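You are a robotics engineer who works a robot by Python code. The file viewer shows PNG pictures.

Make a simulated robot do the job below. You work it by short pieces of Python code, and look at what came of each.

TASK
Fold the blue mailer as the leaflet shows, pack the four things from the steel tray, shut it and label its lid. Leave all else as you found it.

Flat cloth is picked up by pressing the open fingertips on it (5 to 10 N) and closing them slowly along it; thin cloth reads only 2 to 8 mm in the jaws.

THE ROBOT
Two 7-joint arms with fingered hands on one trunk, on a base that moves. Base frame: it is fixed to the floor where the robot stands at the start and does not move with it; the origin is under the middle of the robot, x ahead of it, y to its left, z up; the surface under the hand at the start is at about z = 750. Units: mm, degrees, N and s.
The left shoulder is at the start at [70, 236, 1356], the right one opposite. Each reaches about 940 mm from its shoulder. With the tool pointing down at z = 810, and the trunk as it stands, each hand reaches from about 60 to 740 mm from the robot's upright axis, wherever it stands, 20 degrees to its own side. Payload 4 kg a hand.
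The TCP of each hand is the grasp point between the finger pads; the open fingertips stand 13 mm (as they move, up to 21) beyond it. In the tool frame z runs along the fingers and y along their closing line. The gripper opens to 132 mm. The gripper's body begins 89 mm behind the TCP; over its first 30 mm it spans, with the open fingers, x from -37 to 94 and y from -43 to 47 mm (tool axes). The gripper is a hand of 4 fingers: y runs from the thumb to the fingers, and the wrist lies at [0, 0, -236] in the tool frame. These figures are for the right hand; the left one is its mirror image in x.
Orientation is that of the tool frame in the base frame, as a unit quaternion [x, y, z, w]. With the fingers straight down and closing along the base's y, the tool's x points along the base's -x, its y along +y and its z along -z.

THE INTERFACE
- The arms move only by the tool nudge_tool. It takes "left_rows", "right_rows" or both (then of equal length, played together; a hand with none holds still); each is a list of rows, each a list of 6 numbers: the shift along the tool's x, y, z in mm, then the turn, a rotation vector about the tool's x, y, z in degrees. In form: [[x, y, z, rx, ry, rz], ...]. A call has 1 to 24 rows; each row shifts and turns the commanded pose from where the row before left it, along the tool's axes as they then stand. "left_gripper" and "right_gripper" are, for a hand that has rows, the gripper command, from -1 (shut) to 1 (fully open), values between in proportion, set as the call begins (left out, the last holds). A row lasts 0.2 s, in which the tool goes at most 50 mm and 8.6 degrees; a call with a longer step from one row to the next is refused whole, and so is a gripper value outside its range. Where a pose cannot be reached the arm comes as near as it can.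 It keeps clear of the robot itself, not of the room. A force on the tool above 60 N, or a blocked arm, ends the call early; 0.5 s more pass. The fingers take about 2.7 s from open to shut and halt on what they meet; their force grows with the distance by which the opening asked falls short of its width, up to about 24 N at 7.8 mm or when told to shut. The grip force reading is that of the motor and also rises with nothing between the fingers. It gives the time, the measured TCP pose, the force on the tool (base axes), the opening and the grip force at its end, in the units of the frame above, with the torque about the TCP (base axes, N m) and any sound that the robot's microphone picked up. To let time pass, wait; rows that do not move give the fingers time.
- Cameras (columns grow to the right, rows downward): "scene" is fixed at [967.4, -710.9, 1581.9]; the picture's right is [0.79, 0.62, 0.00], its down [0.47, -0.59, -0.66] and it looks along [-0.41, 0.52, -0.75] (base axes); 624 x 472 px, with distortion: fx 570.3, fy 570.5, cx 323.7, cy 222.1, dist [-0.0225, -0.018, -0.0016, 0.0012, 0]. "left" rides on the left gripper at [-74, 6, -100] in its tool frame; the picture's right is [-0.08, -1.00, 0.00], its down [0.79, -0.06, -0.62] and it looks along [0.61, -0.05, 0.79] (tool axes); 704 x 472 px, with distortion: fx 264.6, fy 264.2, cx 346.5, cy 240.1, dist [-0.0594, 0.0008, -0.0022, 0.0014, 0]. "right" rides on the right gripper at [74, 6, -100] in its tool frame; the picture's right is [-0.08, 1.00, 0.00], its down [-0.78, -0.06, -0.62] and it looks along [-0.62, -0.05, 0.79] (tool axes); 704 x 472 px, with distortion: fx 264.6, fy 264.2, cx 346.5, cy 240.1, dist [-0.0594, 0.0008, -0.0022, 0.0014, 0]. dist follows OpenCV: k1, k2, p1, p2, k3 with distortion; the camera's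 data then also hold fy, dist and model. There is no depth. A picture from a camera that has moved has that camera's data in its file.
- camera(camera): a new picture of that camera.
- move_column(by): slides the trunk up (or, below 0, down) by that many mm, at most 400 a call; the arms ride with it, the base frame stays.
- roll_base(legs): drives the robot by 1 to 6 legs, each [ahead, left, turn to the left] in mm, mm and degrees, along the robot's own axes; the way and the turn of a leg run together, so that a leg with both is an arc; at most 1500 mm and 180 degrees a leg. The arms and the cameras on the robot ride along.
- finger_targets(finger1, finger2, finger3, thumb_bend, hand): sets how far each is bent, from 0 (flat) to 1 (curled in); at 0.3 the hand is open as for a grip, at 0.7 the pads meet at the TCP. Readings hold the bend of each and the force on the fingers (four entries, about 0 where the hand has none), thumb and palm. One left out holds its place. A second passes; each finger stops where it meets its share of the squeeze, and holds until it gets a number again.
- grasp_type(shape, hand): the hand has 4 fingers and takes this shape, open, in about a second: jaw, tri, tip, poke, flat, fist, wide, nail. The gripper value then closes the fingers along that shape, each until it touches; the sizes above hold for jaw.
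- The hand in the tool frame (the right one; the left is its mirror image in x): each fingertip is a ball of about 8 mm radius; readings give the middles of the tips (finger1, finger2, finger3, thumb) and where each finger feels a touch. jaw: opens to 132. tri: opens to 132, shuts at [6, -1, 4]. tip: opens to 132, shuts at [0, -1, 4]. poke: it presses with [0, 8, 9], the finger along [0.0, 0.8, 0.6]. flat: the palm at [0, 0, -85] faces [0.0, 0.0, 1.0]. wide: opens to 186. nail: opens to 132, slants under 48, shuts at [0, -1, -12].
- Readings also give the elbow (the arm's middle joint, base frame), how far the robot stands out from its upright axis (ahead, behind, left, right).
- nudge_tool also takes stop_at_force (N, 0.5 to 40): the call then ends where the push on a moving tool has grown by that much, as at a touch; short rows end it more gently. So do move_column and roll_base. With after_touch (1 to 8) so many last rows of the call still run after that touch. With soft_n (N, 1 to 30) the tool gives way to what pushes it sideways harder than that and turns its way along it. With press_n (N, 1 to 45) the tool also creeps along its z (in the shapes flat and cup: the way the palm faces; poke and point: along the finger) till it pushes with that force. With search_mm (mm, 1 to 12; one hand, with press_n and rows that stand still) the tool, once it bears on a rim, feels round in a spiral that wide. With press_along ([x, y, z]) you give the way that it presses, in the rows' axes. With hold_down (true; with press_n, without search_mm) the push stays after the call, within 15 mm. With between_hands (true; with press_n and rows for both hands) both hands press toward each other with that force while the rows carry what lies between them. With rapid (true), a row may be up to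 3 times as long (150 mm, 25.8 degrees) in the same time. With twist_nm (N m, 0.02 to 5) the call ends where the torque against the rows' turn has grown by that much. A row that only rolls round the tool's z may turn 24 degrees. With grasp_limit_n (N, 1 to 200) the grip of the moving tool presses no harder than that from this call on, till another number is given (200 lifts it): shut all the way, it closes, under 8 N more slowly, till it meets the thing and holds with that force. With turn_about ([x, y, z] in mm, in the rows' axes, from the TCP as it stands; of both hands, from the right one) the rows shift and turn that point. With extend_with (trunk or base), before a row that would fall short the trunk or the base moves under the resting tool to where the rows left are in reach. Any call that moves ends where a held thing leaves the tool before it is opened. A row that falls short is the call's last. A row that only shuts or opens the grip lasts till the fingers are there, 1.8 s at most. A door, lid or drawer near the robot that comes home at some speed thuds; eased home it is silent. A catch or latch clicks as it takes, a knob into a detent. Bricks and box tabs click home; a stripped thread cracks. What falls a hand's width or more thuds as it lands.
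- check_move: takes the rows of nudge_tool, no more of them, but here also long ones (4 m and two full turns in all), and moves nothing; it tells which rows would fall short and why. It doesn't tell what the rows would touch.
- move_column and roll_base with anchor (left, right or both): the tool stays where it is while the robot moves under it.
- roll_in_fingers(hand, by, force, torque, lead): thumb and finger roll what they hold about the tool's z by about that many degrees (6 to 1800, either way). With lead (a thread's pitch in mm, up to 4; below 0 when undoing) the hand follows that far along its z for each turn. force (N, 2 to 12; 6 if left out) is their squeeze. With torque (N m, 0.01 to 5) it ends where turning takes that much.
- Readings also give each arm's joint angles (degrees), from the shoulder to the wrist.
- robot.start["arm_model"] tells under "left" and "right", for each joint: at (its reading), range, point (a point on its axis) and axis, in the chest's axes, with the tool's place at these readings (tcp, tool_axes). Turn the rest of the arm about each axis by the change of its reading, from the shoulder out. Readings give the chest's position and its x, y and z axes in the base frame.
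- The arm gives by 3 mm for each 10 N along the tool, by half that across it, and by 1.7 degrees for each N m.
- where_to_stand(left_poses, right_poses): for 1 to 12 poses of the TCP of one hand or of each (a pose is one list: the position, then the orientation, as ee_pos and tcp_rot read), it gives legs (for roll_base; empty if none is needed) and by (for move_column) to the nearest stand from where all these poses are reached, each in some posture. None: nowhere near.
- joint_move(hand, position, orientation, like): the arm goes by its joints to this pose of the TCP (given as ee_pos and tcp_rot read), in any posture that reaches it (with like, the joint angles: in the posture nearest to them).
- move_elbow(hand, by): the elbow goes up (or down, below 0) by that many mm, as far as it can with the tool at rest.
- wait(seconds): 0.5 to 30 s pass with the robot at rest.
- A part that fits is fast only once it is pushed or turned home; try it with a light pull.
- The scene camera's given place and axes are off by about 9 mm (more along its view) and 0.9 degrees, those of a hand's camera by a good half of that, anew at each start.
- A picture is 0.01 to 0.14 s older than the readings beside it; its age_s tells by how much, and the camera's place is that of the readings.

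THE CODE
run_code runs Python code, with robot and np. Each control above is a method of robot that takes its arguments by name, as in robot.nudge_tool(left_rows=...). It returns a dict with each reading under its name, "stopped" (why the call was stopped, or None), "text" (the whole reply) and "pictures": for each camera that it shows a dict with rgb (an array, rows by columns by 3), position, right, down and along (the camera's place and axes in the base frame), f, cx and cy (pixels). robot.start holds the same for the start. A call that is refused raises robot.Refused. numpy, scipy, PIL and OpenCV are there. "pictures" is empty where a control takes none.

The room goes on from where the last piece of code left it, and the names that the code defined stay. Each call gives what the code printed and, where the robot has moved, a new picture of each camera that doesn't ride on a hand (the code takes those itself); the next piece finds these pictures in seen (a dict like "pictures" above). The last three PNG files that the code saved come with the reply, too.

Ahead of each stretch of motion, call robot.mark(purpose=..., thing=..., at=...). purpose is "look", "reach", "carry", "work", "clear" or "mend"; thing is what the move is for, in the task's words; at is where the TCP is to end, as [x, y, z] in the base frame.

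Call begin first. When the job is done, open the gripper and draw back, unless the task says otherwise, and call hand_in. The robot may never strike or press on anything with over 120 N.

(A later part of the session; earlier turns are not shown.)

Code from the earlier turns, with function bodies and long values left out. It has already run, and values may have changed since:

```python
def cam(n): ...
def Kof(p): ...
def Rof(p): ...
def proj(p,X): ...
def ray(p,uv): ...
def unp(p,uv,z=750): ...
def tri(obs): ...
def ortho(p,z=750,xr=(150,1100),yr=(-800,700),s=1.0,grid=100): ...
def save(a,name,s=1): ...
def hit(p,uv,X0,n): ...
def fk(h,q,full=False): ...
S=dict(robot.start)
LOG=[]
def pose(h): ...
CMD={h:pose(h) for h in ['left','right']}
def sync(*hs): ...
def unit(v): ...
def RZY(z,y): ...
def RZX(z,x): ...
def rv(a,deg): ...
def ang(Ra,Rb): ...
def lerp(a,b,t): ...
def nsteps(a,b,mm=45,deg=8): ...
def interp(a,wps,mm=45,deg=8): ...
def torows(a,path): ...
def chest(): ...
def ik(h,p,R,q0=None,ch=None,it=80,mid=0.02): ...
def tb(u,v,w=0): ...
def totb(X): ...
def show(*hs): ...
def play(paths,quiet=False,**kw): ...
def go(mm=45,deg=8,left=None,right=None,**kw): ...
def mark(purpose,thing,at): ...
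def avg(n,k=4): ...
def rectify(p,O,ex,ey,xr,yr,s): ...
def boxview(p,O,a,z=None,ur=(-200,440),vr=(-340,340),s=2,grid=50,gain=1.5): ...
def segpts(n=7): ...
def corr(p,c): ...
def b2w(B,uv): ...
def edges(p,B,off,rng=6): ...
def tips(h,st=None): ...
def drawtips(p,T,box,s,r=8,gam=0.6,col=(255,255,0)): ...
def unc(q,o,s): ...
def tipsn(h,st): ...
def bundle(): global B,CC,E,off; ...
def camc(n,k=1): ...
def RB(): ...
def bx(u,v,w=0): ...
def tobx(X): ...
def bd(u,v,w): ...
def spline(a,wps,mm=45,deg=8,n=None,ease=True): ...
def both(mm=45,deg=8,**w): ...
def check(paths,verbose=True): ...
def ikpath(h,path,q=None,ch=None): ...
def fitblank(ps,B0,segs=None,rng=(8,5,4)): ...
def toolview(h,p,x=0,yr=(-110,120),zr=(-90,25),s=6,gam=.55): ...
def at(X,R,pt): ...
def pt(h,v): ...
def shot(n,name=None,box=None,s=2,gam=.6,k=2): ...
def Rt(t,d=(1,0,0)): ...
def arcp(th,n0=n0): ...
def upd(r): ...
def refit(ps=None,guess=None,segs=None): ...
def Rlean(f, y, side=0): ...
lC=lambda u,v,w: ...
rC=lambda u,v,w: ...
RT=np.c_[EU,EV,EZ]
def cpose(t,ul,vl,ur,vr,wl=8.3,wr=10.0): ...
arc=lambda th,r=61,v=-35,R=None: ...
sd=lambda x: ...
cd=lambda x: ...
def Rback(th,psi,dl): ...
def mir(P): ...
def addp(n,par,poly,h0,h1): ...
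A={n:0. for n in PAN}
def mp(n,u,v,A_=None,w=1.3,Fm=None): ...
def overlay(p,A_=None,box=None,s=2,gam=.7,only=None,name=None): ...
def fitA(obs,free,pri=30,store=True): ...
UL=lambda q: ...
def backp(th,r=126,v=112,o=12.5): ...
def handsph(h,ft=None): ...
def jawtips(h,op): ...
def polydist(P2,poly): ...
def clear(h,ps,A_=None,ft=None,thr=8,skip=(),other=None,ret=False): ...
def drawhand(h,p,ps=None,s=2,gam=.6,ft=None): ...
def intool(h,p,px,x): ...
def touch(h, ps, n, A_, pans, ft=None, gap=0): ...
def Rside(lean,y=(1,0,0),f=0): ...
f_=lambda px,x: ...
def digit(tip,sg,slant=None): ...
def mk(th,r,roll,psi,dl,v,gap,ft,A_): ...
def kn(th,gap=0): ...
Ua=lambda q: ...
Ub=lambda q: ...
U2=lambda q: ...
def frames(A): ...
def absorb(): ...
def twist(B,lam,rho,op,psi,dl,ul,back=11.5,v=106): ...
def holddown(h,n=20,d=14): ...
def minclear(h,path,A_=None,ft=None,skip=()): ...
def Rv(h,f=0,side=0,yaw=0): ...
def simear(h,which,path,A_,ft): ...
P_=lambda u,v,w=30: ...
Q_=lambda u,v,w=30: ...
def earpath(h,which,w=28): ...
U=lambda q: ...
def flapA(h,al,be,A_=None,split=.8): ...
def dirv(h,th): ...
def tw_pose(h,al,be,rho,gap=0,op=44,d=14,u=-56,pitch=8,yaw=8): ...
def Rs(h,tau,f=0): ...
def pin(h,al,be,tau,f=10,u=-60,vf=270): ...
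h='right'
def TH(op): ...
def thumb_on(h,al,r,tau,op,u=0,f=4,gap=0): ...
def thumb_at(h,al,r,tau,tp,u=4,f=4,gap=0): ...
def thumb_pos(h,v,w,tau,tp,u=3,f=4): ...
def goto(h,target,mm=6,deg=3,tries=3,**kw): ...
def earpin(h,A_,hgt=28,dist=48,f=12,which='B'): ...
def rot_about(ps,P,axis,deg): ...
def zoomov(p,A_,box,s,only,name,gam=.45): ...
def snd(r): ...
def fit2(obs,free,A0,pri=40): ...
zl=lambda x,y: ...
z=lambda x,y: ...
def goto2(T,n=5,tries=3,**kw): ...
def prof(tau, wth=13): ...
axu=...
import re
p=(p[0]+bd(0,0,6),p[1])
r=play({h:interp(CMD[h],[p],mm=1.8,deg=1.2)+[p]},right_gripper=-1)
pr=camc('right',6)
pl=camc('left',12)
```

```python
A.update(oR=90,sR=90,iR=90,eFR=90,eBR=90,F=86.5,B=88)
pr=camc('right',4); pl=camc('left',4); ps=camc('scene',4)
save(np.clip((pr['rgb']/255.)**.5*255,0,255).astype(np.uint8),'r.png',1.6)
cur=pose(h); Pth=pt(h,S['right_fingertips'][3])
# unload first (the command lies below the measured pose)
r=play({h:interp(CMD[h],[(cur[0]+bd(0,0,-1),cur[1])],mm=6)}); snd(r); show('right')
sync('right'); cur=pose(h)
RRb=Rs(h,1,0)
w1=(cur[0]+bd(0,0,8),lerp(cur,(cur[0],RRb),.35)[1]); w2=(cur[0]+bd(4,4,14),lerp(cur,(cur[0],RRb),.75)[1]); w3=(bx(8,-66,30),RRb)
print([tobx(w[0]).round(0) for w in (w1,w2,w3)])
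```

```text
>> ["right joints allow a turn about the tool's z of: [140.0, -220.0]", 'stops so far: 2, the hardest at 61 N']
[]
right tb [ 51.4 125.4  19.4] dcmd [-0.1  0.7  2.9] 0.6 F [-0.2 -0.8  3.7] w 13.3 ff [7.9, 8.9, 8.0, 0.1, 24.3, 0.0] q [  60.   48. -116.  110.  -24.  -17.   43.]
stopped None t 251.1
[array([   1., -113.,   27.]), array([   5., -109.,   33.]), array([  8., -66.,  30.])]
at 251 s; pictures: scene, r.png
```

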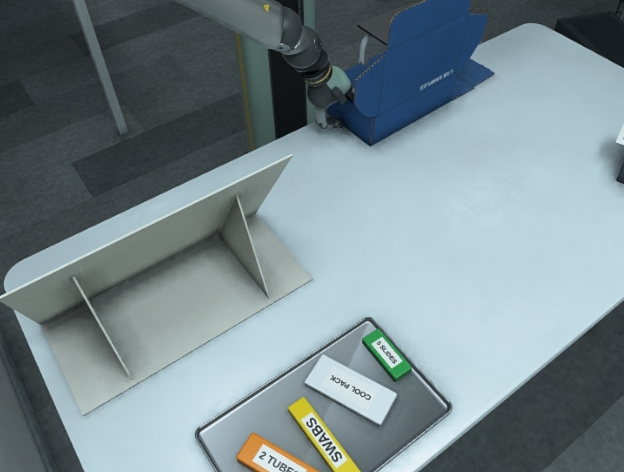

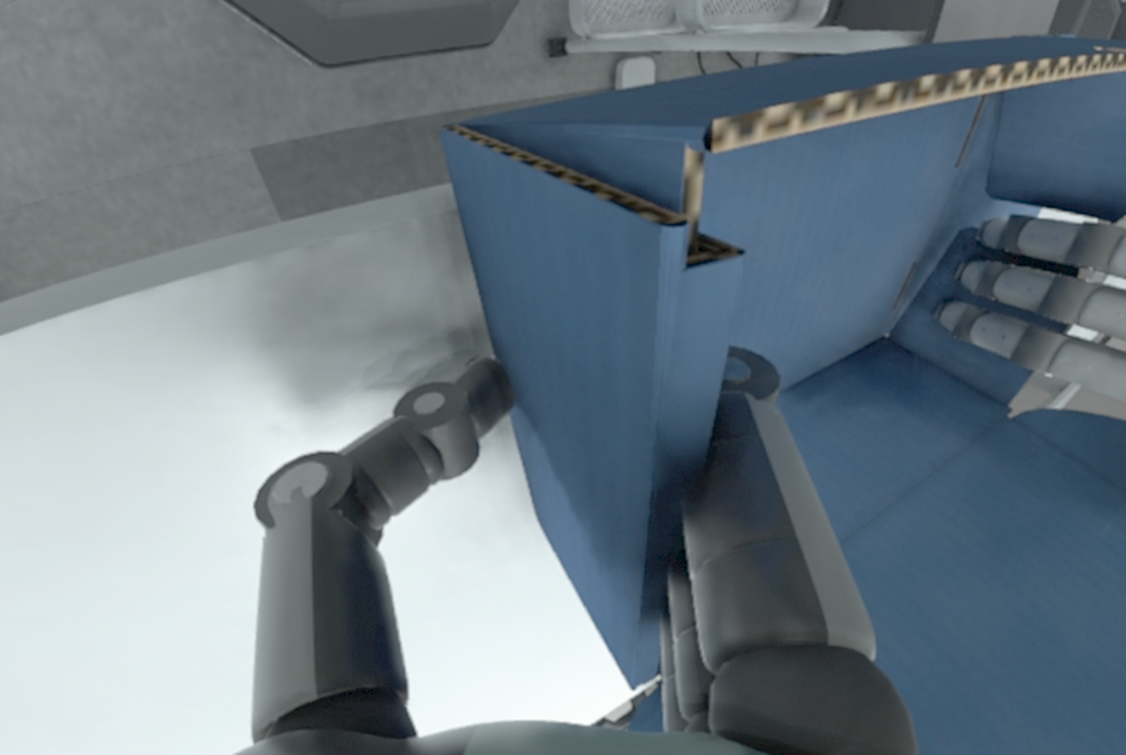

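```python
frames.__code__=frames.__code__.replace(co_consts=tuple(1.35 if (isinstance(c,float) and c==2.7) else c for c in frames.__code__.co_consts))
print(tobx(mp('iR',0,-291,A,w=1.35)),tobx(mp('base',0,0,A,w=2.7)))
z=lambda x,y:(x/1.6,y/1.6)
obs=[(pr,'oR',-80,-126.7,0,z(443,130)),(pr,'oR',80,-126.7,0,z(538,521)),(pr,'oR',-80,-204.7,0,z(662,225),.5),
 (pr,'F',-155.6,-123.2,0,z(712,120),.5),(pr,'base',77.7,122,2.7,z(885,338)),
 (pr,'base',-27,123,2.7,z(957,166)),(pr,'base',-57,123,2.7,z(985,97))]
A3=fit2(obs,['du','dv','dyaw','F'],A)
overlay(pr,A3,None,1.6,name='o.png',only=['base','oR','iR','F','B','eFL'],gam=.5)
overlay(ps,A3,(250,0,520,200),4,name='o2.png',only=['oR','lid','tuck','B','iL','oL'])
overlay(pl,A3,None,1.6,name='o3.png',only=['eBL','eFL','B','base','oL','iL'])
```

```text
[   0.  -119.2    0.5] [0.  0.  2.7]
{'du': np.float64(8.6), 'dv': np.float64(4.3), 'dyaw': np.float64(1.9), 'F': np.float64(84.5)}
[[-3.9, -1.2], [-2.2, 0.1], [4.2, 2.9], [0.8, 0.0], [-1.9, -1.1], [1.6, -0.9], [0.9, 0.5]]
at 251 s; pictures: o.png, o2.png, o3.png
```

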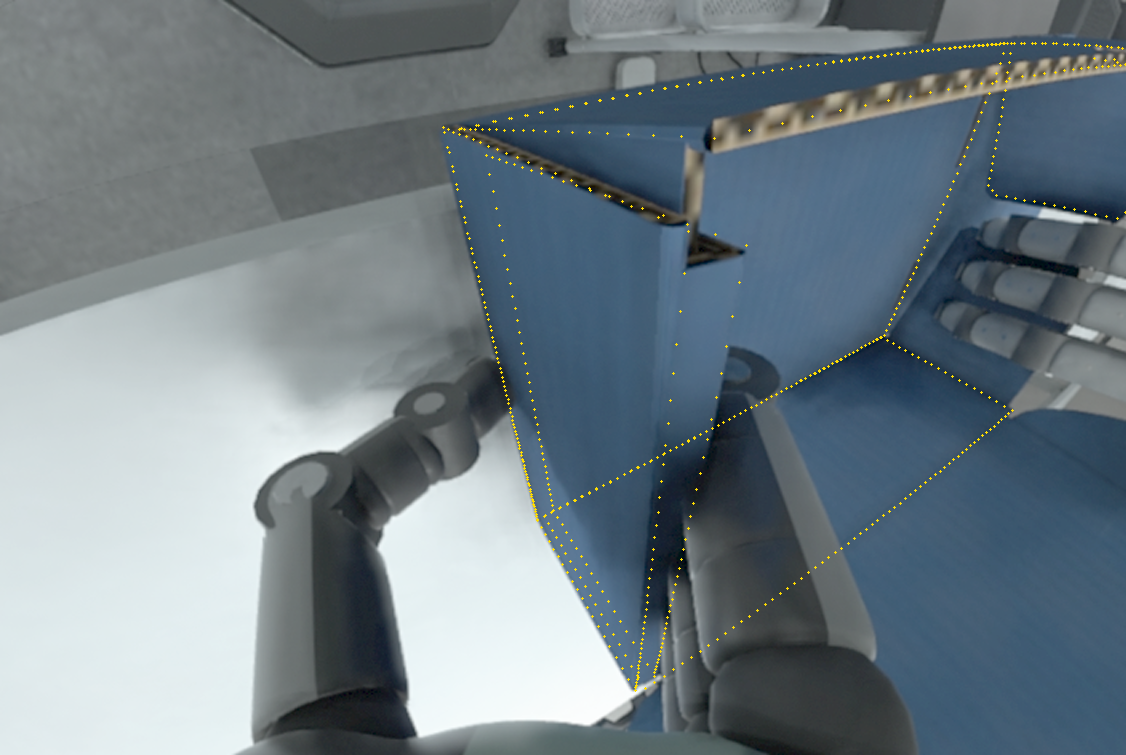

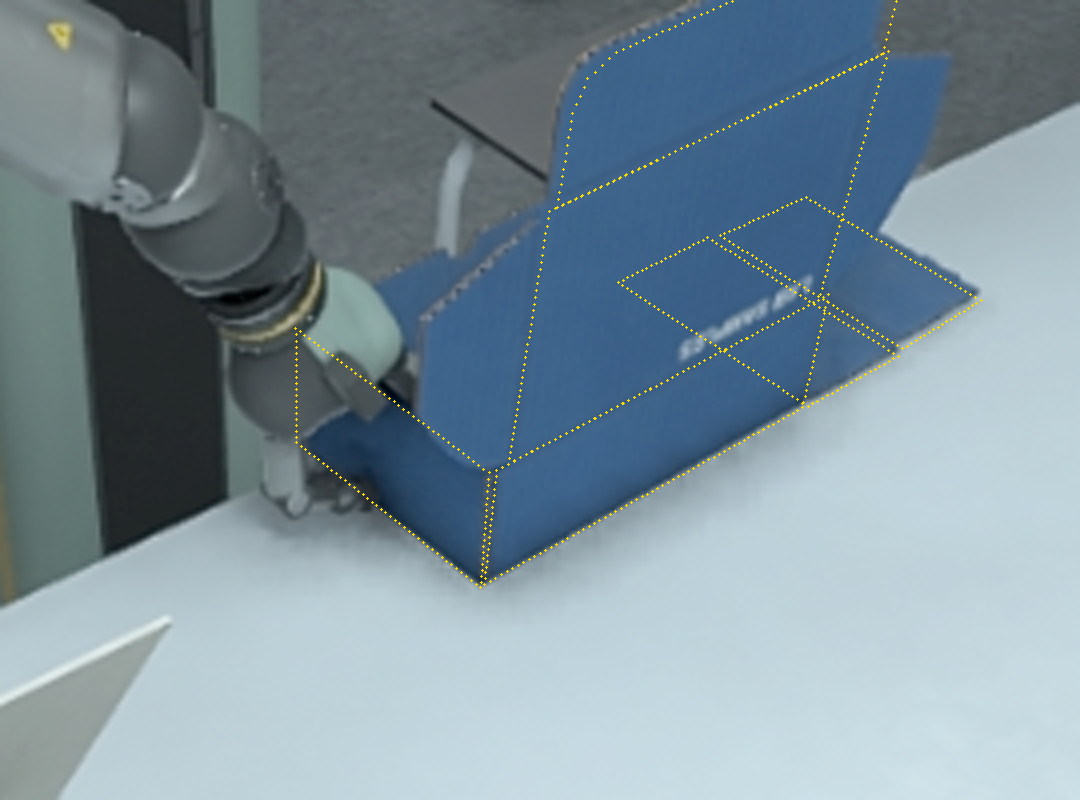

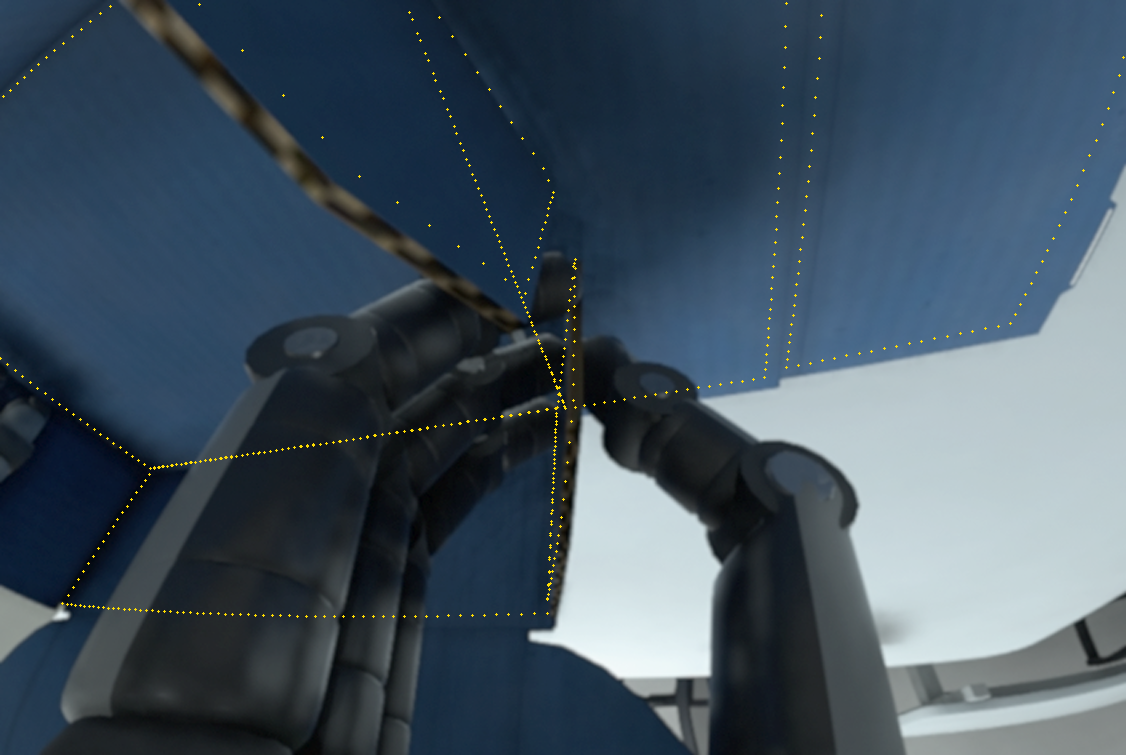

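```python
A.update(A3); absorb()
cur=pose(h); sync('right'); RRb=Rs(h,1,1)
T0=tobx(cur[0]); print(T0)
w1=(bx(T0[0],T0[1]+0,T0[2]+4),lerp(cur,(cur[0],RRb),.2)[1]); w2=(bx(T0[0]+3,T0[1]+2,T0[2]+12),lerp(cur,(cur[0],RRb),.7)[1]); w3=(bx(-2,-95,31),RRb); w4=(bx(0,-72,24),RRb)
path=[cur,cur]+interp(cur,[w1],deg=2.8)+interp(w1,[w2],deg=4.6)+interp(w2,[w3],mm=7,deg=3)+interp(w3,[w4],mm=6)
print(len(path))
for i,p in enumerate(path):
    op=min(132,13+max(0,(i+1)*.2-.4)*43); print(i,round(op),tobx(p[0]).round(0),clear(h,p,A,jawtips(h,op),thr=6))
r=check({h:path})
```

```text
box [ 59.1 242.7   0.2] -12.708117385457031
[ -11.2 -117.    19.2]
15
0 13 [ -11. -117.   19.] base:thtip-4 eFR:thtip-4 oR:thtip-8 sR:f3P+1 iR:thtip-1
1 13 [ -11. -117.   19.] base:thtip-4 eFR:thtip-4 oR:thtip-8 sR:f3P+1 iR:thtip-1
2 22 [ -11. -117.   21.] base:thtip-0 eFR:thtip-0 oR:thtip-4 sR:f1P+6 iR:thtip+4
3 30 [ -11. -117.   23.] base:thtip+4 eFR:thtip+4 oR:thtip+1
4 39 [ -10. -116.   26.] oR:thtip+5
5 47 [  -9. -116.   29.] 
6 56 [  -8. -115.   31.] 
7 65 [  -6. -108.   31.] 
8 73 [  -4. -102.   31.] 
9 82 [ -2. -95.  31.] 
10 90 [ -2. -90.  30.] 
11 99 [ -1. -86.  28.] oR:thP+4 sR:thP+4
12 108 [ -1. -81.  27.] oR:thP-1 sR:thP-1 iR:thP+4
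13 116 [ -0. -77.  25.] oR:thP-6 sR:thP-6 iR:thP+1
14 125 [ -0. -72.  24.] eFR:thM+4 eBR:thM+3 oR:thP-10 sR:thP-10 iR:thP-5
15 rows: every row is in reach
right fingertips at the last pose, as now bent (base frame): [[354.0, 154.0, 767.0], [377.0, 150.0, 767.0], [400.0, 147.0, 768.0], [372.0, 130.0, 771.0]]
at 251 s; pictures: scene
```

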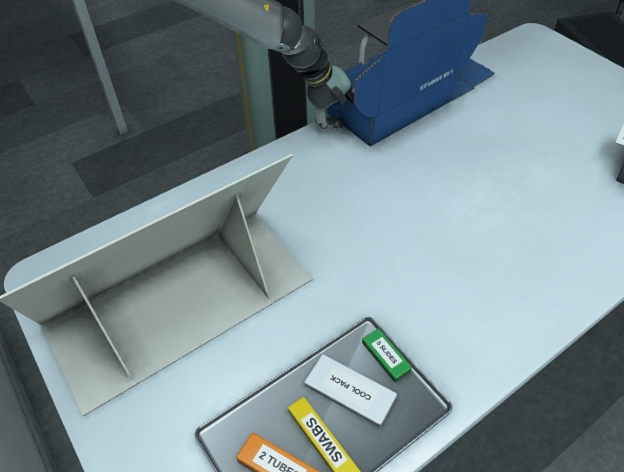

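```python
for v in (-100,-104,-108): print(v,clear(h,(bx(0,v,14),RRb),A,jawtips(h,132),thr=9))
w3=(bx(-2,-110,30),RRb); w4=(bx(0,-106,22),RRb)
path=[cur,cur]+interp(cur,[w1],deg=2.8)+interp(w1,[w2],deg=4.6)+interp(w2,[w3],mm=3,deg=2.5)+interp(w3,[w4],mm=2.6)
print(len(path))
mark('reach','base of the blue mailer',bx(0,-106,14))
r=play({h:path},right_gripper=1); snd(r)
show('left','right'); print([tobx(t).round(1) for t in tips('right')],S['right_bend'])
pr=camc('right',4); overlay(pr,A,None,1.6,name='o.png',only=['base','oR','iR','F','B','eFL'],gam=.5)
```

```text
-100 base:f1tip-0 oR:thP+2 sR:thP+2 iR:thP+8
-104 base:f1tip-0 oR:thP+6 sR:thP+6
-108 base:f1tip-0 oR:thP+8 sR:thP+8
15
>> ["right joints allow a turn about the tool's z of: [130.0, -230.0]", 'stops so far: 3, the hardest at 62 N', 'stopped in row 1 (right hand): the force on the tool passed its limit at 62 N (the readings are from after the stop); the commanded pose is now the measured one']
[]
left tb [332.6 559.7 766.1] dcmd [ 2.8 -1.   0.8] 0.5 F [ 0.7 -0.1  0.5] w 1.9 ff [7.0, 8.6, 5.7, 0.0, 21.1, 0.1] q [ 52.  41. -93. 110. -62. -40.  38.]
right tb [306.4 314.9 772.3] dcmd [0. 0. 0.] 0.0 F [0.1 0.1 0.9] w 130.3 ff [0.0, 0.0, 0.0, 0.0, 0.0, 0.0] q [  63.   47. -114.  113.  -31.  -22.   49.]
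stopped stopped in row 1 (right hand): the force on the tool passed its limit at 62 N (the readings are from after the stop); the commanded pose is now the measured one t 256.2
[array([-25.7, -41.5,  64. ]), array([ -3.5, -43.4,  64.4]), array([ 19.9, -44.6,  67.3]), array([  -8.8, -203.2,   11.6])] [0.31, 0.32, 0.32, 0.04]
at 256 s; hardest force stop 62 N; pictures: scene, o.png
```

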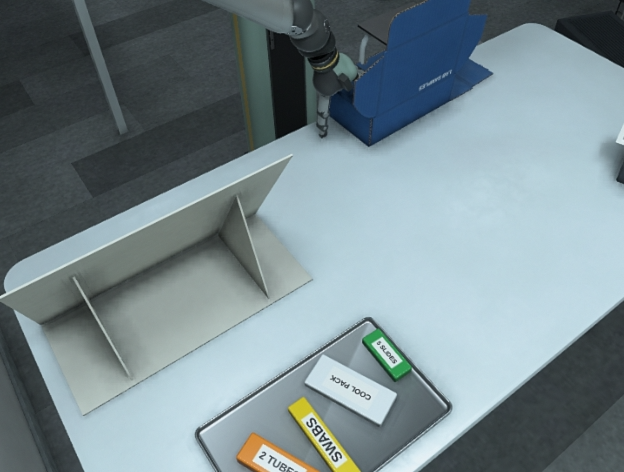

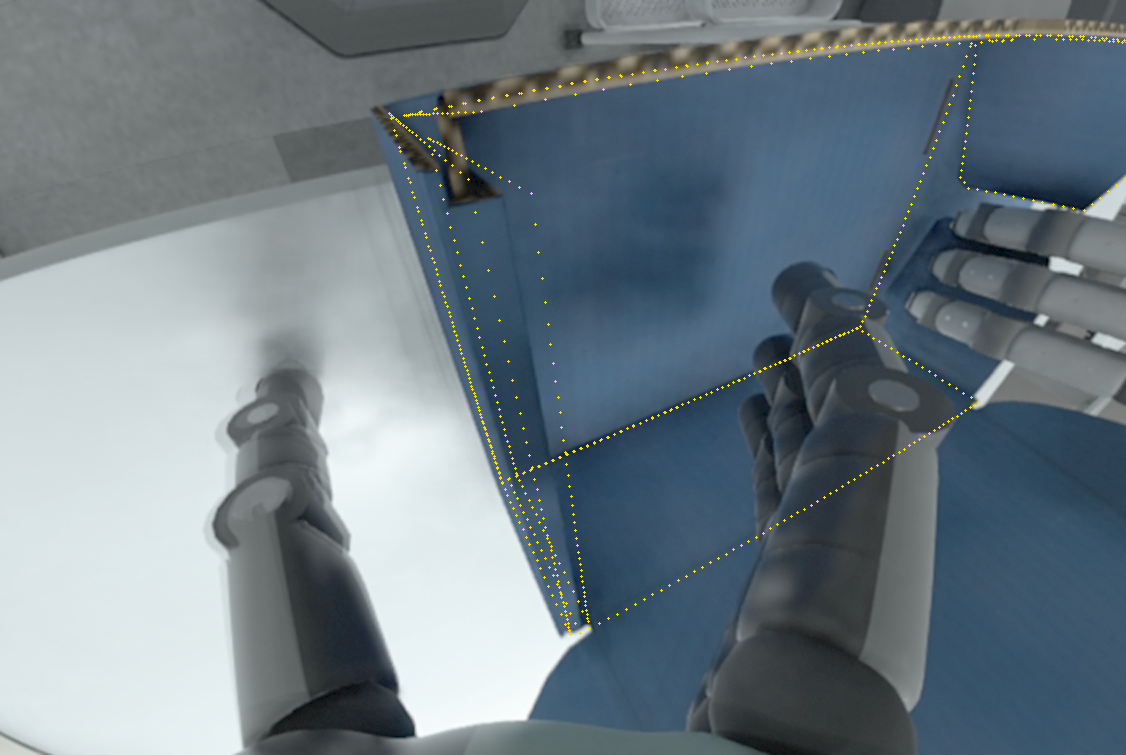

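```python
T0=np.array([357.1,107.2,768.6])-RT@np.array([51.1,125.9,18.6]) if RT.shape==(3,3) else None
print(T0, totb(np.array([449.0,344.3,787.2])))
A.update(dv=-2.5,du=-1); absorb()
sync('right'); cur=pose(h); print(tobx(cur[0]))
path=spline(cur,[(bx(-5,-111,31),lerp(cur,(cur[0],RRb),.6)[1]),(bx(0,-106,21),RRb)],n=4)
for p in path: print(tobx(p[0]).round(0),clear(h,p,A,jawtips(h,132),thr=7))
mark('mend','base of the blue mailer',bx(0,-106,14))
r=play({h:path},right_gripper=1); snd(r)
show('left','right'); print([tobx(t).round(1) for t in tips('right')],S['right_bend'])
```

```text
[276.2  -2.  750. ] [ 80.9 378.4  37.2]
box [ 58.2 240.1   0.2] -12.708117385457031
[  -4.7 -108.2   41.3]
[  -5. -110.   38.] table:thtip+1
[  -5. -111.   33.] table:thtip+3
[  -4. -110.   28.] table:thtip+5
[   0. -106.   21.] table:thtip+6 base:f1tip+7
>> ["right joints allow a turn about the tool's z of: [110.0, -260.0]", 'stops so far: 3, the hardest at 62 N']
[]
left tb [ 81.3 379.1  34.7] dcmd [1.1 1.5 0.2] 0.5 F [-0.2 -0.3 -0.7] w 1.9 ff [7.0, 8.8, 5.2, 0.0, 21.1, 0.1] q [ 51.  41. -93. 110. -61. -40.  38.]
right tb [ 61.8 137.   20.8] dcmd [ 0.4  2.9 -0.4] 1.0 F [0.1 0.  0.7] w 132.3 ff [0.0, 0.0, 0.1, 0.0, 0.0, 0.1] q [  66.   26. -114.  105.  -58.  -30.   73.]
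stopped None t 257.9
[array([-22.3, -29.6,  17.9]), array([ -0.1, -28.8,  18.3]), array([ 23.3, -29.5,  18.9]), array([   1. , -178.4,   13.1])] [0.3, 0.3, 0.3, 0.28]
at 258 s; pictures: scene
```

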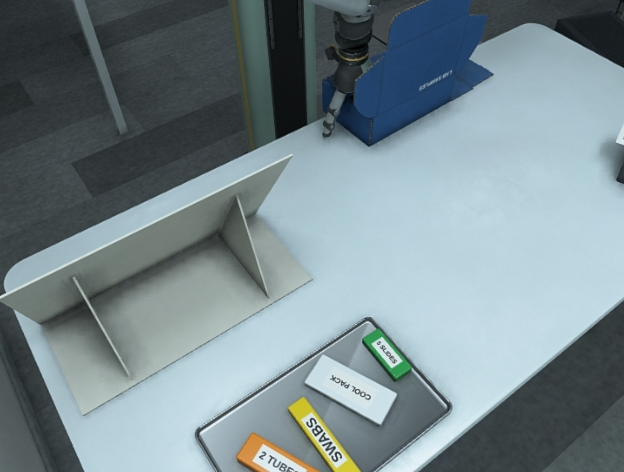

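```python
sync('right')
p=(bx(0,-105,16.5),Rs(h,-.8,0))
mark('work','base of the blue mailer',bx(0,-105,14))
r=play({h:[lerp(CMD[h],p,.5),p,p,p,p,p,p]},press_n=20,hold_down=True); sync('right')
show('left','right'); print([tobx(t).round(1) for t in tips('right')],S['right_bend'])
pr=camc('right',4); overlay(pr,A,None,1.6,name='o.png',only=['base','oR','iR','F','B','eFL'],gam=.5)
pl=camc('left',4); overlay(pl,A,None,1.6,name='o3.png',only=['eBL','eFL','B','base','oL','iL'])
ps=camc('scene',4); overlay(ps,A,(250,0,520,200),4,name='o2.png',only=['oR','lid','tuck','B','iL','oL'])
```

```text
>> ["right joints allow a turn about the tool's z of: [110.0, -260.0]", 'stops so far: 3, the hardest at 62 N']
left tb [ 81.2 379.2  34.3] dcmd [ 1.1  1.6 -0.2] 0.7 F [1.2 1.  0.3] w 1.9 ff [7.5, 8.5, 4.6, 0.0, 21.5, 0.1] q [ 51.  41. -93. 109. -61. -40.  38.]
right tb [ 61.7 138.1  11.7] dcmd [0. 0. 0.] 0.0 F [ 0.1 -4.9 19.2] w 131.2 ff [9.0, 3.8, 4.1, 0.1, 2.4, 0.1] q [  65.   25. -114.  102.  -59.  -29.   72.]
stopped None t 259.8
[array([-22.4, -28.6,   8. ]), array([  0.3, -26.9,   8.4]), array([ 23.2, -28.4,   8.3]), array([   1.2, -178.9,    7.2])] [0.3, 0.3, 0.3, 0.29]
at 260 s; pictures: scene, o.png, o3.png, o2.png
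```

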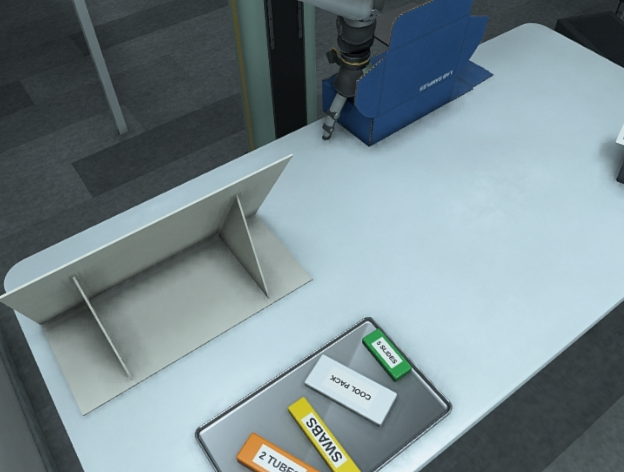

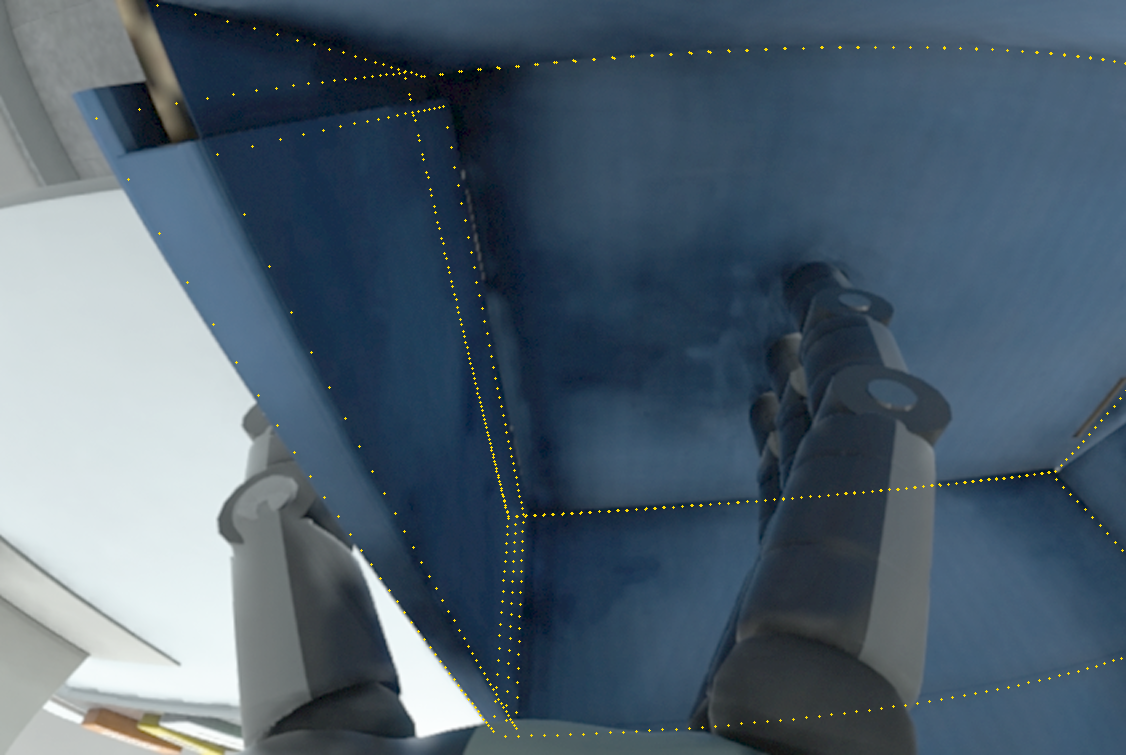

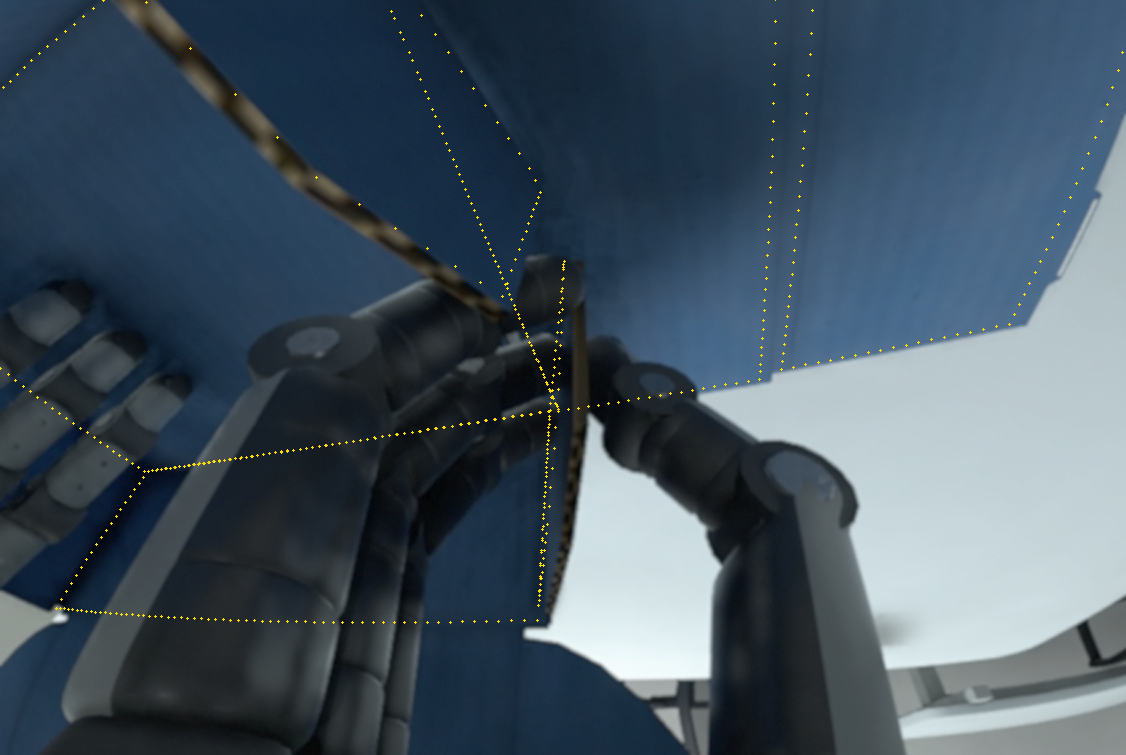

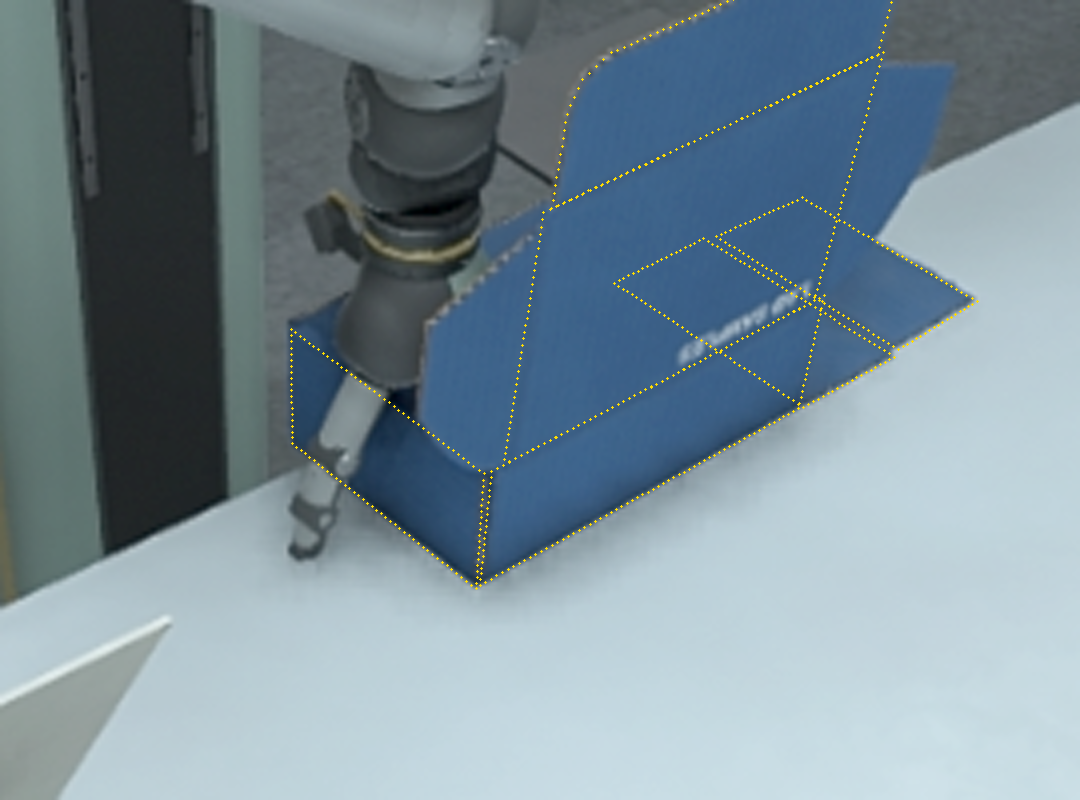

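```python
h='left'; A.update(F=85,B=88,eBL=72,eFL=71)
OFF=bd(1.5,3.5,0)
def ear_th(which,e,tp,r_=58,w=34,f=12,yaw=0,gap=0):
    k=1 if which=='B' else -1; ang=A[which]
    Hu=k*(79+w/np.tan(np.radians(ang)))
    c=np.array([Hu,123.2])+r_*np.array([-k*sd(e),cd(e)])+(8.5+gap)*np.array([k*cd(e),sd(e)])
    return at(bx(c[0],c[1],w)+OFF,Rv('left',f,0,yaw),tp)
sync('left'); cur=pose('left')
for yw in (-17,17): print(yw,ang(cur[1],Rv('left',10,0,yw)))
opn=36; tp=(0,-opn/2-10-2,4)
def thp(u,v,w,f,yaw=0): return at(bx(u,v,w)+OFF,Rv('left',f,0,yaw),tp)
print(tobx(pt('left',S['left_fingertips'][3])))
```

```text
-17 6.611593469533069
17 37.30251875587595
[ 32.  148.8  31.3]
at 260 s; pictures: none, as the robot has not moved
```

```python
Bseq=[(72,-19,9,3),(88,-13,10,0),(105,-8,11,0),(120,-3,12,0),(132,0,13,0),(142,0,13,0)]
PB=[ear_th('B',e,tp,f=f,yaw=y,gap=g) for e,y,f,g in Bseq]
back=[thp(22,103,34,11),thp(10,132,34,8),thp(3,160,34,5),thp(-12,169,34,3)]
Fseq=[(71,2),(88,0),(105,0),(120,0),(132,0),(142,0)]
PF=[ear_th('F',e,tp,f=1,gap=g) for e,g in Fseq]
ftj=jawtips('left',opn)
sh=lambda p:(p[0]-OFF,p[1])
for (e,*_),p in zip(Bseq,PB): print('B',e,tobx(p[0]).round(0),clear('left',sh(p),dict(A,eBL=e),ftj,thr=10,other=pose('right')))
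for p,e in zip(back,(115,90,80,80)): print('x',tobx(p[0]).round(0),clear('left',sh(p),dict(A,eBL=e),ftj,thr=10))
for (e,*_),p in zip(Fseq,PF): print('F',e,tobx(p[0]).round(0),clear('left',sh(p),dict(A,eBL=80,eFL=e),ftj,thr=10,other=pose('right')))
r=check({'left':PB+back+PF})
```

```text
Traceback (most recent call last):
  File "code146", line 8, in <module>
    for (e,*_),p in zip(Bseq,PB): print('B',e,tobx(p[0]).round(0),clear('left',sh(p),dict(A,eBL=e),ftj,thr=10,other=pose('right')))
                                                                  ~~~~~^^^^^^^^^^^^^^^^^^^^^^^^^^^^^^^^^^^^^^^^^^^^^^^^^^^^^^^^^^^
  File "code41", line 39, in clear
    s2,n2=handsph(other[0],other[2] if len(other)>2 else None); W2=other[1][0]+s2[:,:3]@other[1][1].T
          ~~~~~~~^^^^^^^^^^^^^^^^^^^^^^^^^^^^^^^^^^^^^^^^^^^^^
  File "code41", line 13, in handsph
    ft=np.array(ft if ft is not None else S[h+'_fingertips'],float); m=1 if h=='right' else -1; out=[]
                                            ~^~~~~~~~~~~~~~
numpy._core._exceptions._UFuncNoLoopError: ufunc 'add' did not contain a loop with signature matching types (dtype('float64'), dtype('<U11')) -> None
at 260 s; pictures: none, as the robot has not moved
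```

```python
oth=('right',pose('right'))
for (e,*_),p in zip(Bseq,PB): print('B',e,tobx(p[0]).round(0),clear('left',sh(p),dict(A,eBL=e),ftj,thr=10,other=oth))
for p,e in zip(back,(115,90,80,80)): print('x',tobx(p[0]).round(0),clear('left',sh(p),dict(A,eBL=e),ftj,thr=10))
for (e,*_),p in zip(Fseq,PF): print('F',e,tobx(p[0]).round(0),clear('left',sh(p),dict(A,eBL=80,eFL=e),ftj,thr=10,other=oth))
r=check({'left':PB+back+PF})
```

```text
B 72 [ 20. 127.  36.] eBL:thtip-2
B 88 [ 17. 108.  37.] eBL:thtip-5
B 105 [19. 90. 37.] eBL:thtip-5
B 120 [25. 75. 38.] eBL:thtip-5
B 132 [32. 64. 38.] eBL:thtip-4
B 142 [38. 56. 38.] eBL:thtip-4
x [23. 77. 38.] eBL:thtip-7
x [ 11. 106.  38.] eFL:thM+8 eBL:thtip-5
x [  4. 134.  38.] eFL:thtip+7
x [-11. 143.  38.] eFL:thtip+8
F 71 [-29. 126.  38.] eFL:thtip-3
F 88 [-23. 107.  38.] eFL:thtip-5
F 105 [-22.  90.  38.] eFL:thtip-5
F 120 [-26.  75.  38.] eFL:thtip-5
F 132 [-32.  64.  38.] eFL:thtip-5
F 142 [-38.  56.  38.] eFL:thtip-4
16 rows: every row is in reach
left fingertips at the last pose, as now bent (base frame): [[345.0, 282.0, 785.0], [368.0, 277.0, 784.0], [390.0, 270.0, 784.0], [371.0, 290.0, 785.0]]
at 260 s; pictures: scene
```

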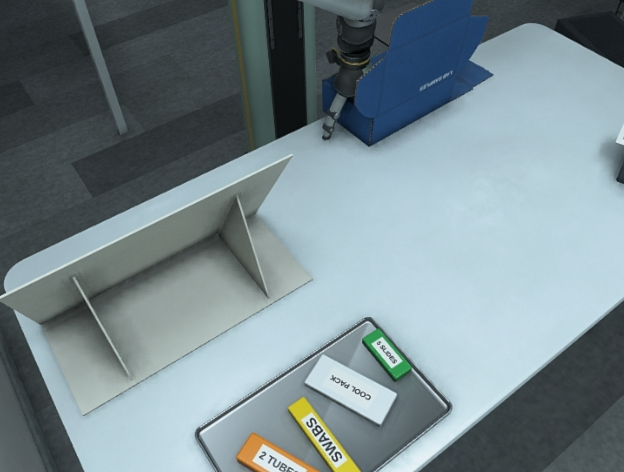

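```python
Bseq=[(88,-13,10,1),(105,-8,11,0),(120,-3,12,0),(130,0,13,0),(136,0,13,0)]
PB=[ear_th('B',e,tp,f=f,yaw=y,gap=g) for e,y,f,g in Bseq]
s0=ear_th('B',72,tp,r_=52,f=9,yaw=-19,gap=4)
path=[lerp(cur,s0,t) for t in (.06,.12,.3,.6,1)]+spline(s0,PB,mm=16,deg=6)
mark('work','left back ear of the blue mailer',path[-1][0])
r=play({'left':path},left_gripper=opn/66-1); snd(r)
show('left','right'); print([tobx(t).round(1) for t in tips('left')],S['left_fingertips'][3])
pl=camc('left',4); overlay(pl,dict(A,eBL=136,du=1.5,dv=3.5),None,1.6,name='o3.png',only=['eBL','eFL','B','base'])
```

```text
>> ["left joints allow a turn about the tool's z of: [270.0, -110.0]", 'stops so far: 3, the hardest at 62 N']
[]
left tb [ 90.  300.6  39.8] dcmd [-0.7 -1.4  1.7] 0.2 F [-0.   0.5 -0.3] w 36.7 ff [0.0, 0.0, 0.0, 0.1, 0.8, 0.0] q [ 48.  25. -90. 104. -74. -54.  72.]
right tb [ 61.8 138.2  12. ] dcmd [0.1 0.1 0.3] 0.2 F [-1.2 -2.6 19.5] w 131.6 ff [5.5, 7.0, 4.0, 0.0, 3.2, 0.0] q [  65.   25. -114.  102.  -59.  -29.   72.]
stopped None t 262.2
[array([12.5, 33.9, 29.4]), array([34.7, 33.1, 34.2]), array([57.3, 34. , 39.8]), array([34.5, 88.7, 35.7])] [0.0, -29.2, 4.0]
at 262 s; pictures: scene, o3.png
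```

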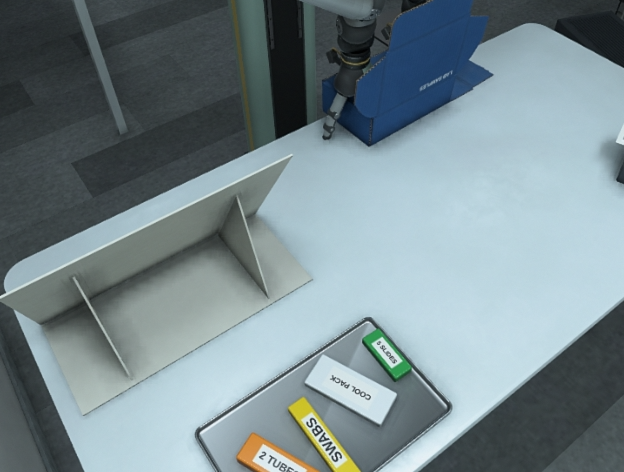

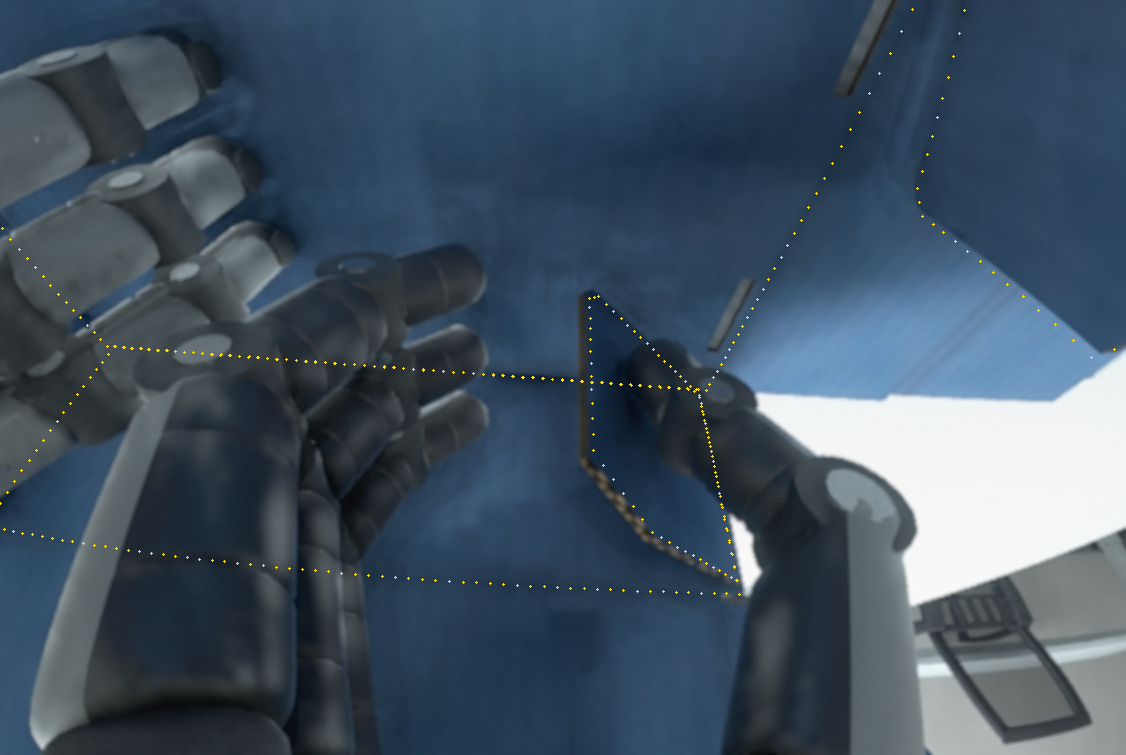

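```python
tp=(0,-29.2,4); sync('left')
PB2=[ear_th('B',e,tp,r_=r_,f=f,yaw=y) for e,y,f,r_ in [(148,-6,14,61),(159,-12,15,63)]]
for e,p in zip((148,159),PB2): print(e,tobx(p[0]).round(0),clear('left',sh(p),dict(A,eBL=e),ftj,thr=14,other=oth))
if minclear('left',[sh(p) for p in PB2],dict(A,eBL=159),ftj,skip=('eBL',))>4:
    r=play({'left':interp(CMD['left'],PB2,mm=7,deg=4)},stop_at_force=3.5); snd(r)
    show('left','right'); print([tobx(t).round(1) for t in tips('left')])
    pl=camc('left',4); overlay(pl,dict(A,eBL=159,du=1.5,dv=3.5),None,1.6,name='o3.png',only=['eBL','eFL','B','base'])
```

```text
148 [38. 50. 37.] B:f3tip+14 eBL:thtip-3
159 [44. 42. 36.] B:f3tip+10 lid:box+14 eBL:thtip-3
>> ["left joints allow a turn about the tool's z of: [260.0, -310.0]", 'stops so far: 3, the hardest at 62 N']
[]
left tb [101.3 283.5  35.6] dcmd [-0.1 -0.3 -0.9] 0.3 F [-0.7 -0.8  0.5] w 36.2 ff [0.0, 0.0, 0.0, 0.0, 0.6, 0.1] q [ 50.  22. -93. 101. -72. -54.  61.]
right tb [ 61.7 138.   12.2] dcmd [ 0.  -0.1  0.5] 0.2 F [-0.6 -3.6 20.3] w 131.3 ff [6.6, 6.7, 4.0, 0.0, 2.5, 0.0] q [  65.   25. -114.  102.  -59.  -29.   72.]
stopped None t 264.3
[array([18.8, 21.8, 23.3]), array([40.3, 16.3, 28.6]), array([62.4, 12.3, 34.7]), array([50.8, 69.5, 33. ])]
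at 264 s; pictures: scene, o3.png
```

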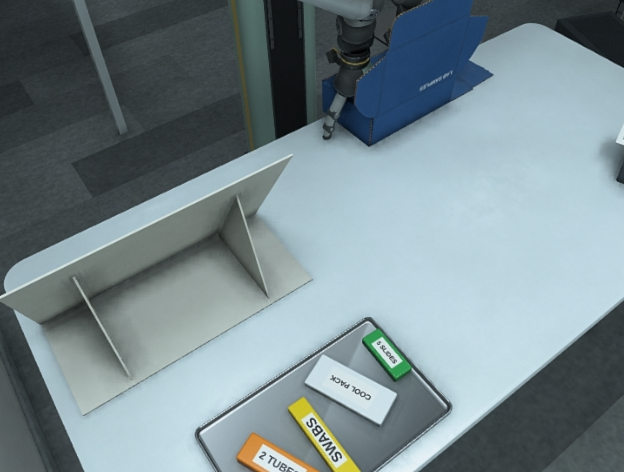

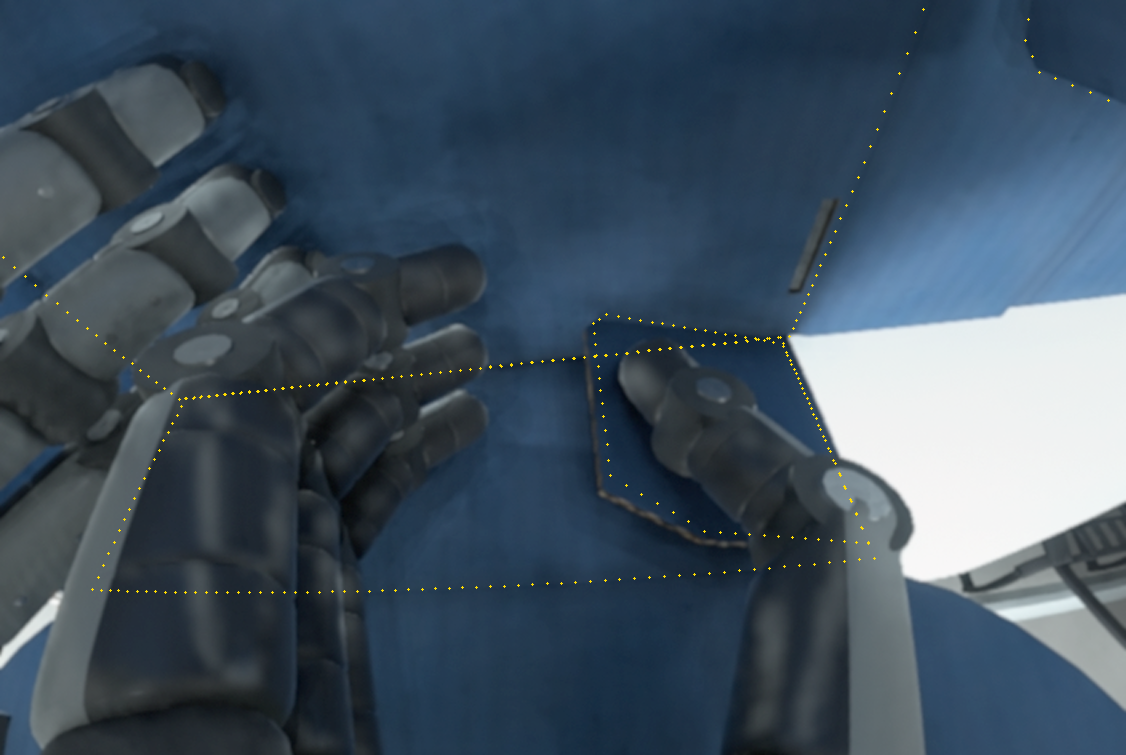

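```python
back=[thp(30,88,34,13,-6),thp(14,118,34,10,0),thp(4,150,34,6,0),thp(-6,168,34,3,0)]
Fseq=[(70,3,0,58),(88,0,0,58),(105,0,2,58),(122,0,5,58),(138,0,9,60),(150,0,12,62),(160,0,14,63)]
PF=[ear_th('F',e,tp,r_=r_,f=0,gap=g,yaw=y) for e,g,y,r_ in Fseq]
for p,e in zip(back,(130,100,82,82)): print('x',tobx(p[0]).round(0),clear('left',sh(p),dict(A,eBL=e),ftj,thr=10))
for (e,*_),p in zip(Fseq,PF): print('F',e,tobx(p[0]).round(0),clear('left',sh(p),dict(A,eBL=82,eFL=e),ftj,thr=12,other=oth))
path=spline(CMD['left'],back+PF,mm=19,deg=6); print(len(path))
r=check({'left':path})
if minclear('left',[sh(p) for p in PF],dict(A,eBL=82),ftj,skip=('eFL',))>4 and 'every row is in reach' in r['text']:
    mark('work','left front ear of the blue mailer',path[-1][0])
    r=play({'left':path}); snd(r)
    show('left','right'); print([tobx(t).round(1) for t in tips('left')])
    pl=camc('left',4); overlay(pl,dict(A,eBL=82,eFL=160,du=1.5,dv=3.5),None,1.6,name='o3.png',only=['eBL','eFL','B','base'])
```

```text
x [28. 62. 37.] eBL:thtip-7
x [15. 92. 38.] eBL:thtip-6
x [  5. 124.  38.] eFL:thtip+5 eBL:thtip+4
x [ -5. 142.  38.] eFL:thtip+9
F 70 [-30. 128.  38.] eFL:thtip-1
F 88 [-23. 108.  38.] eFL:thtip-4
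F 105 [-21.  91.  38.] eFL:thtip-4
F 122 [-24.  74.  38.] eFL:thtip-4
F 138 [-29.  59.  38.] eFL:thtip-4
F 150 [-36.  49.  38.] eFL:thtip-3
F 160 [-44.  42.  38.] F:f1tip+12 eFL:thtip-3
13
13 rows: every row is in reach
left fingertips at the last pose, as now bent (base frame): [[338.0, 241.0, 782.0], [361.0, 241.0, 782.0], [384.0, 242.0, 782.0], [360.0, 295.0, 783.0]]
Traceback (most recent call last):
  File "code150", line 8, in <module>
    if minclear('left',[sh(p) for p in PF],dict(A,eBL=82),ftj,skip=('eFL',))>4 and 'every row is in reach' in r['text']:
                                                                                                              ~^^^^^^^^
TypeError: string indices must be integers, not 'str'
at 264 s; pictures: scene
```

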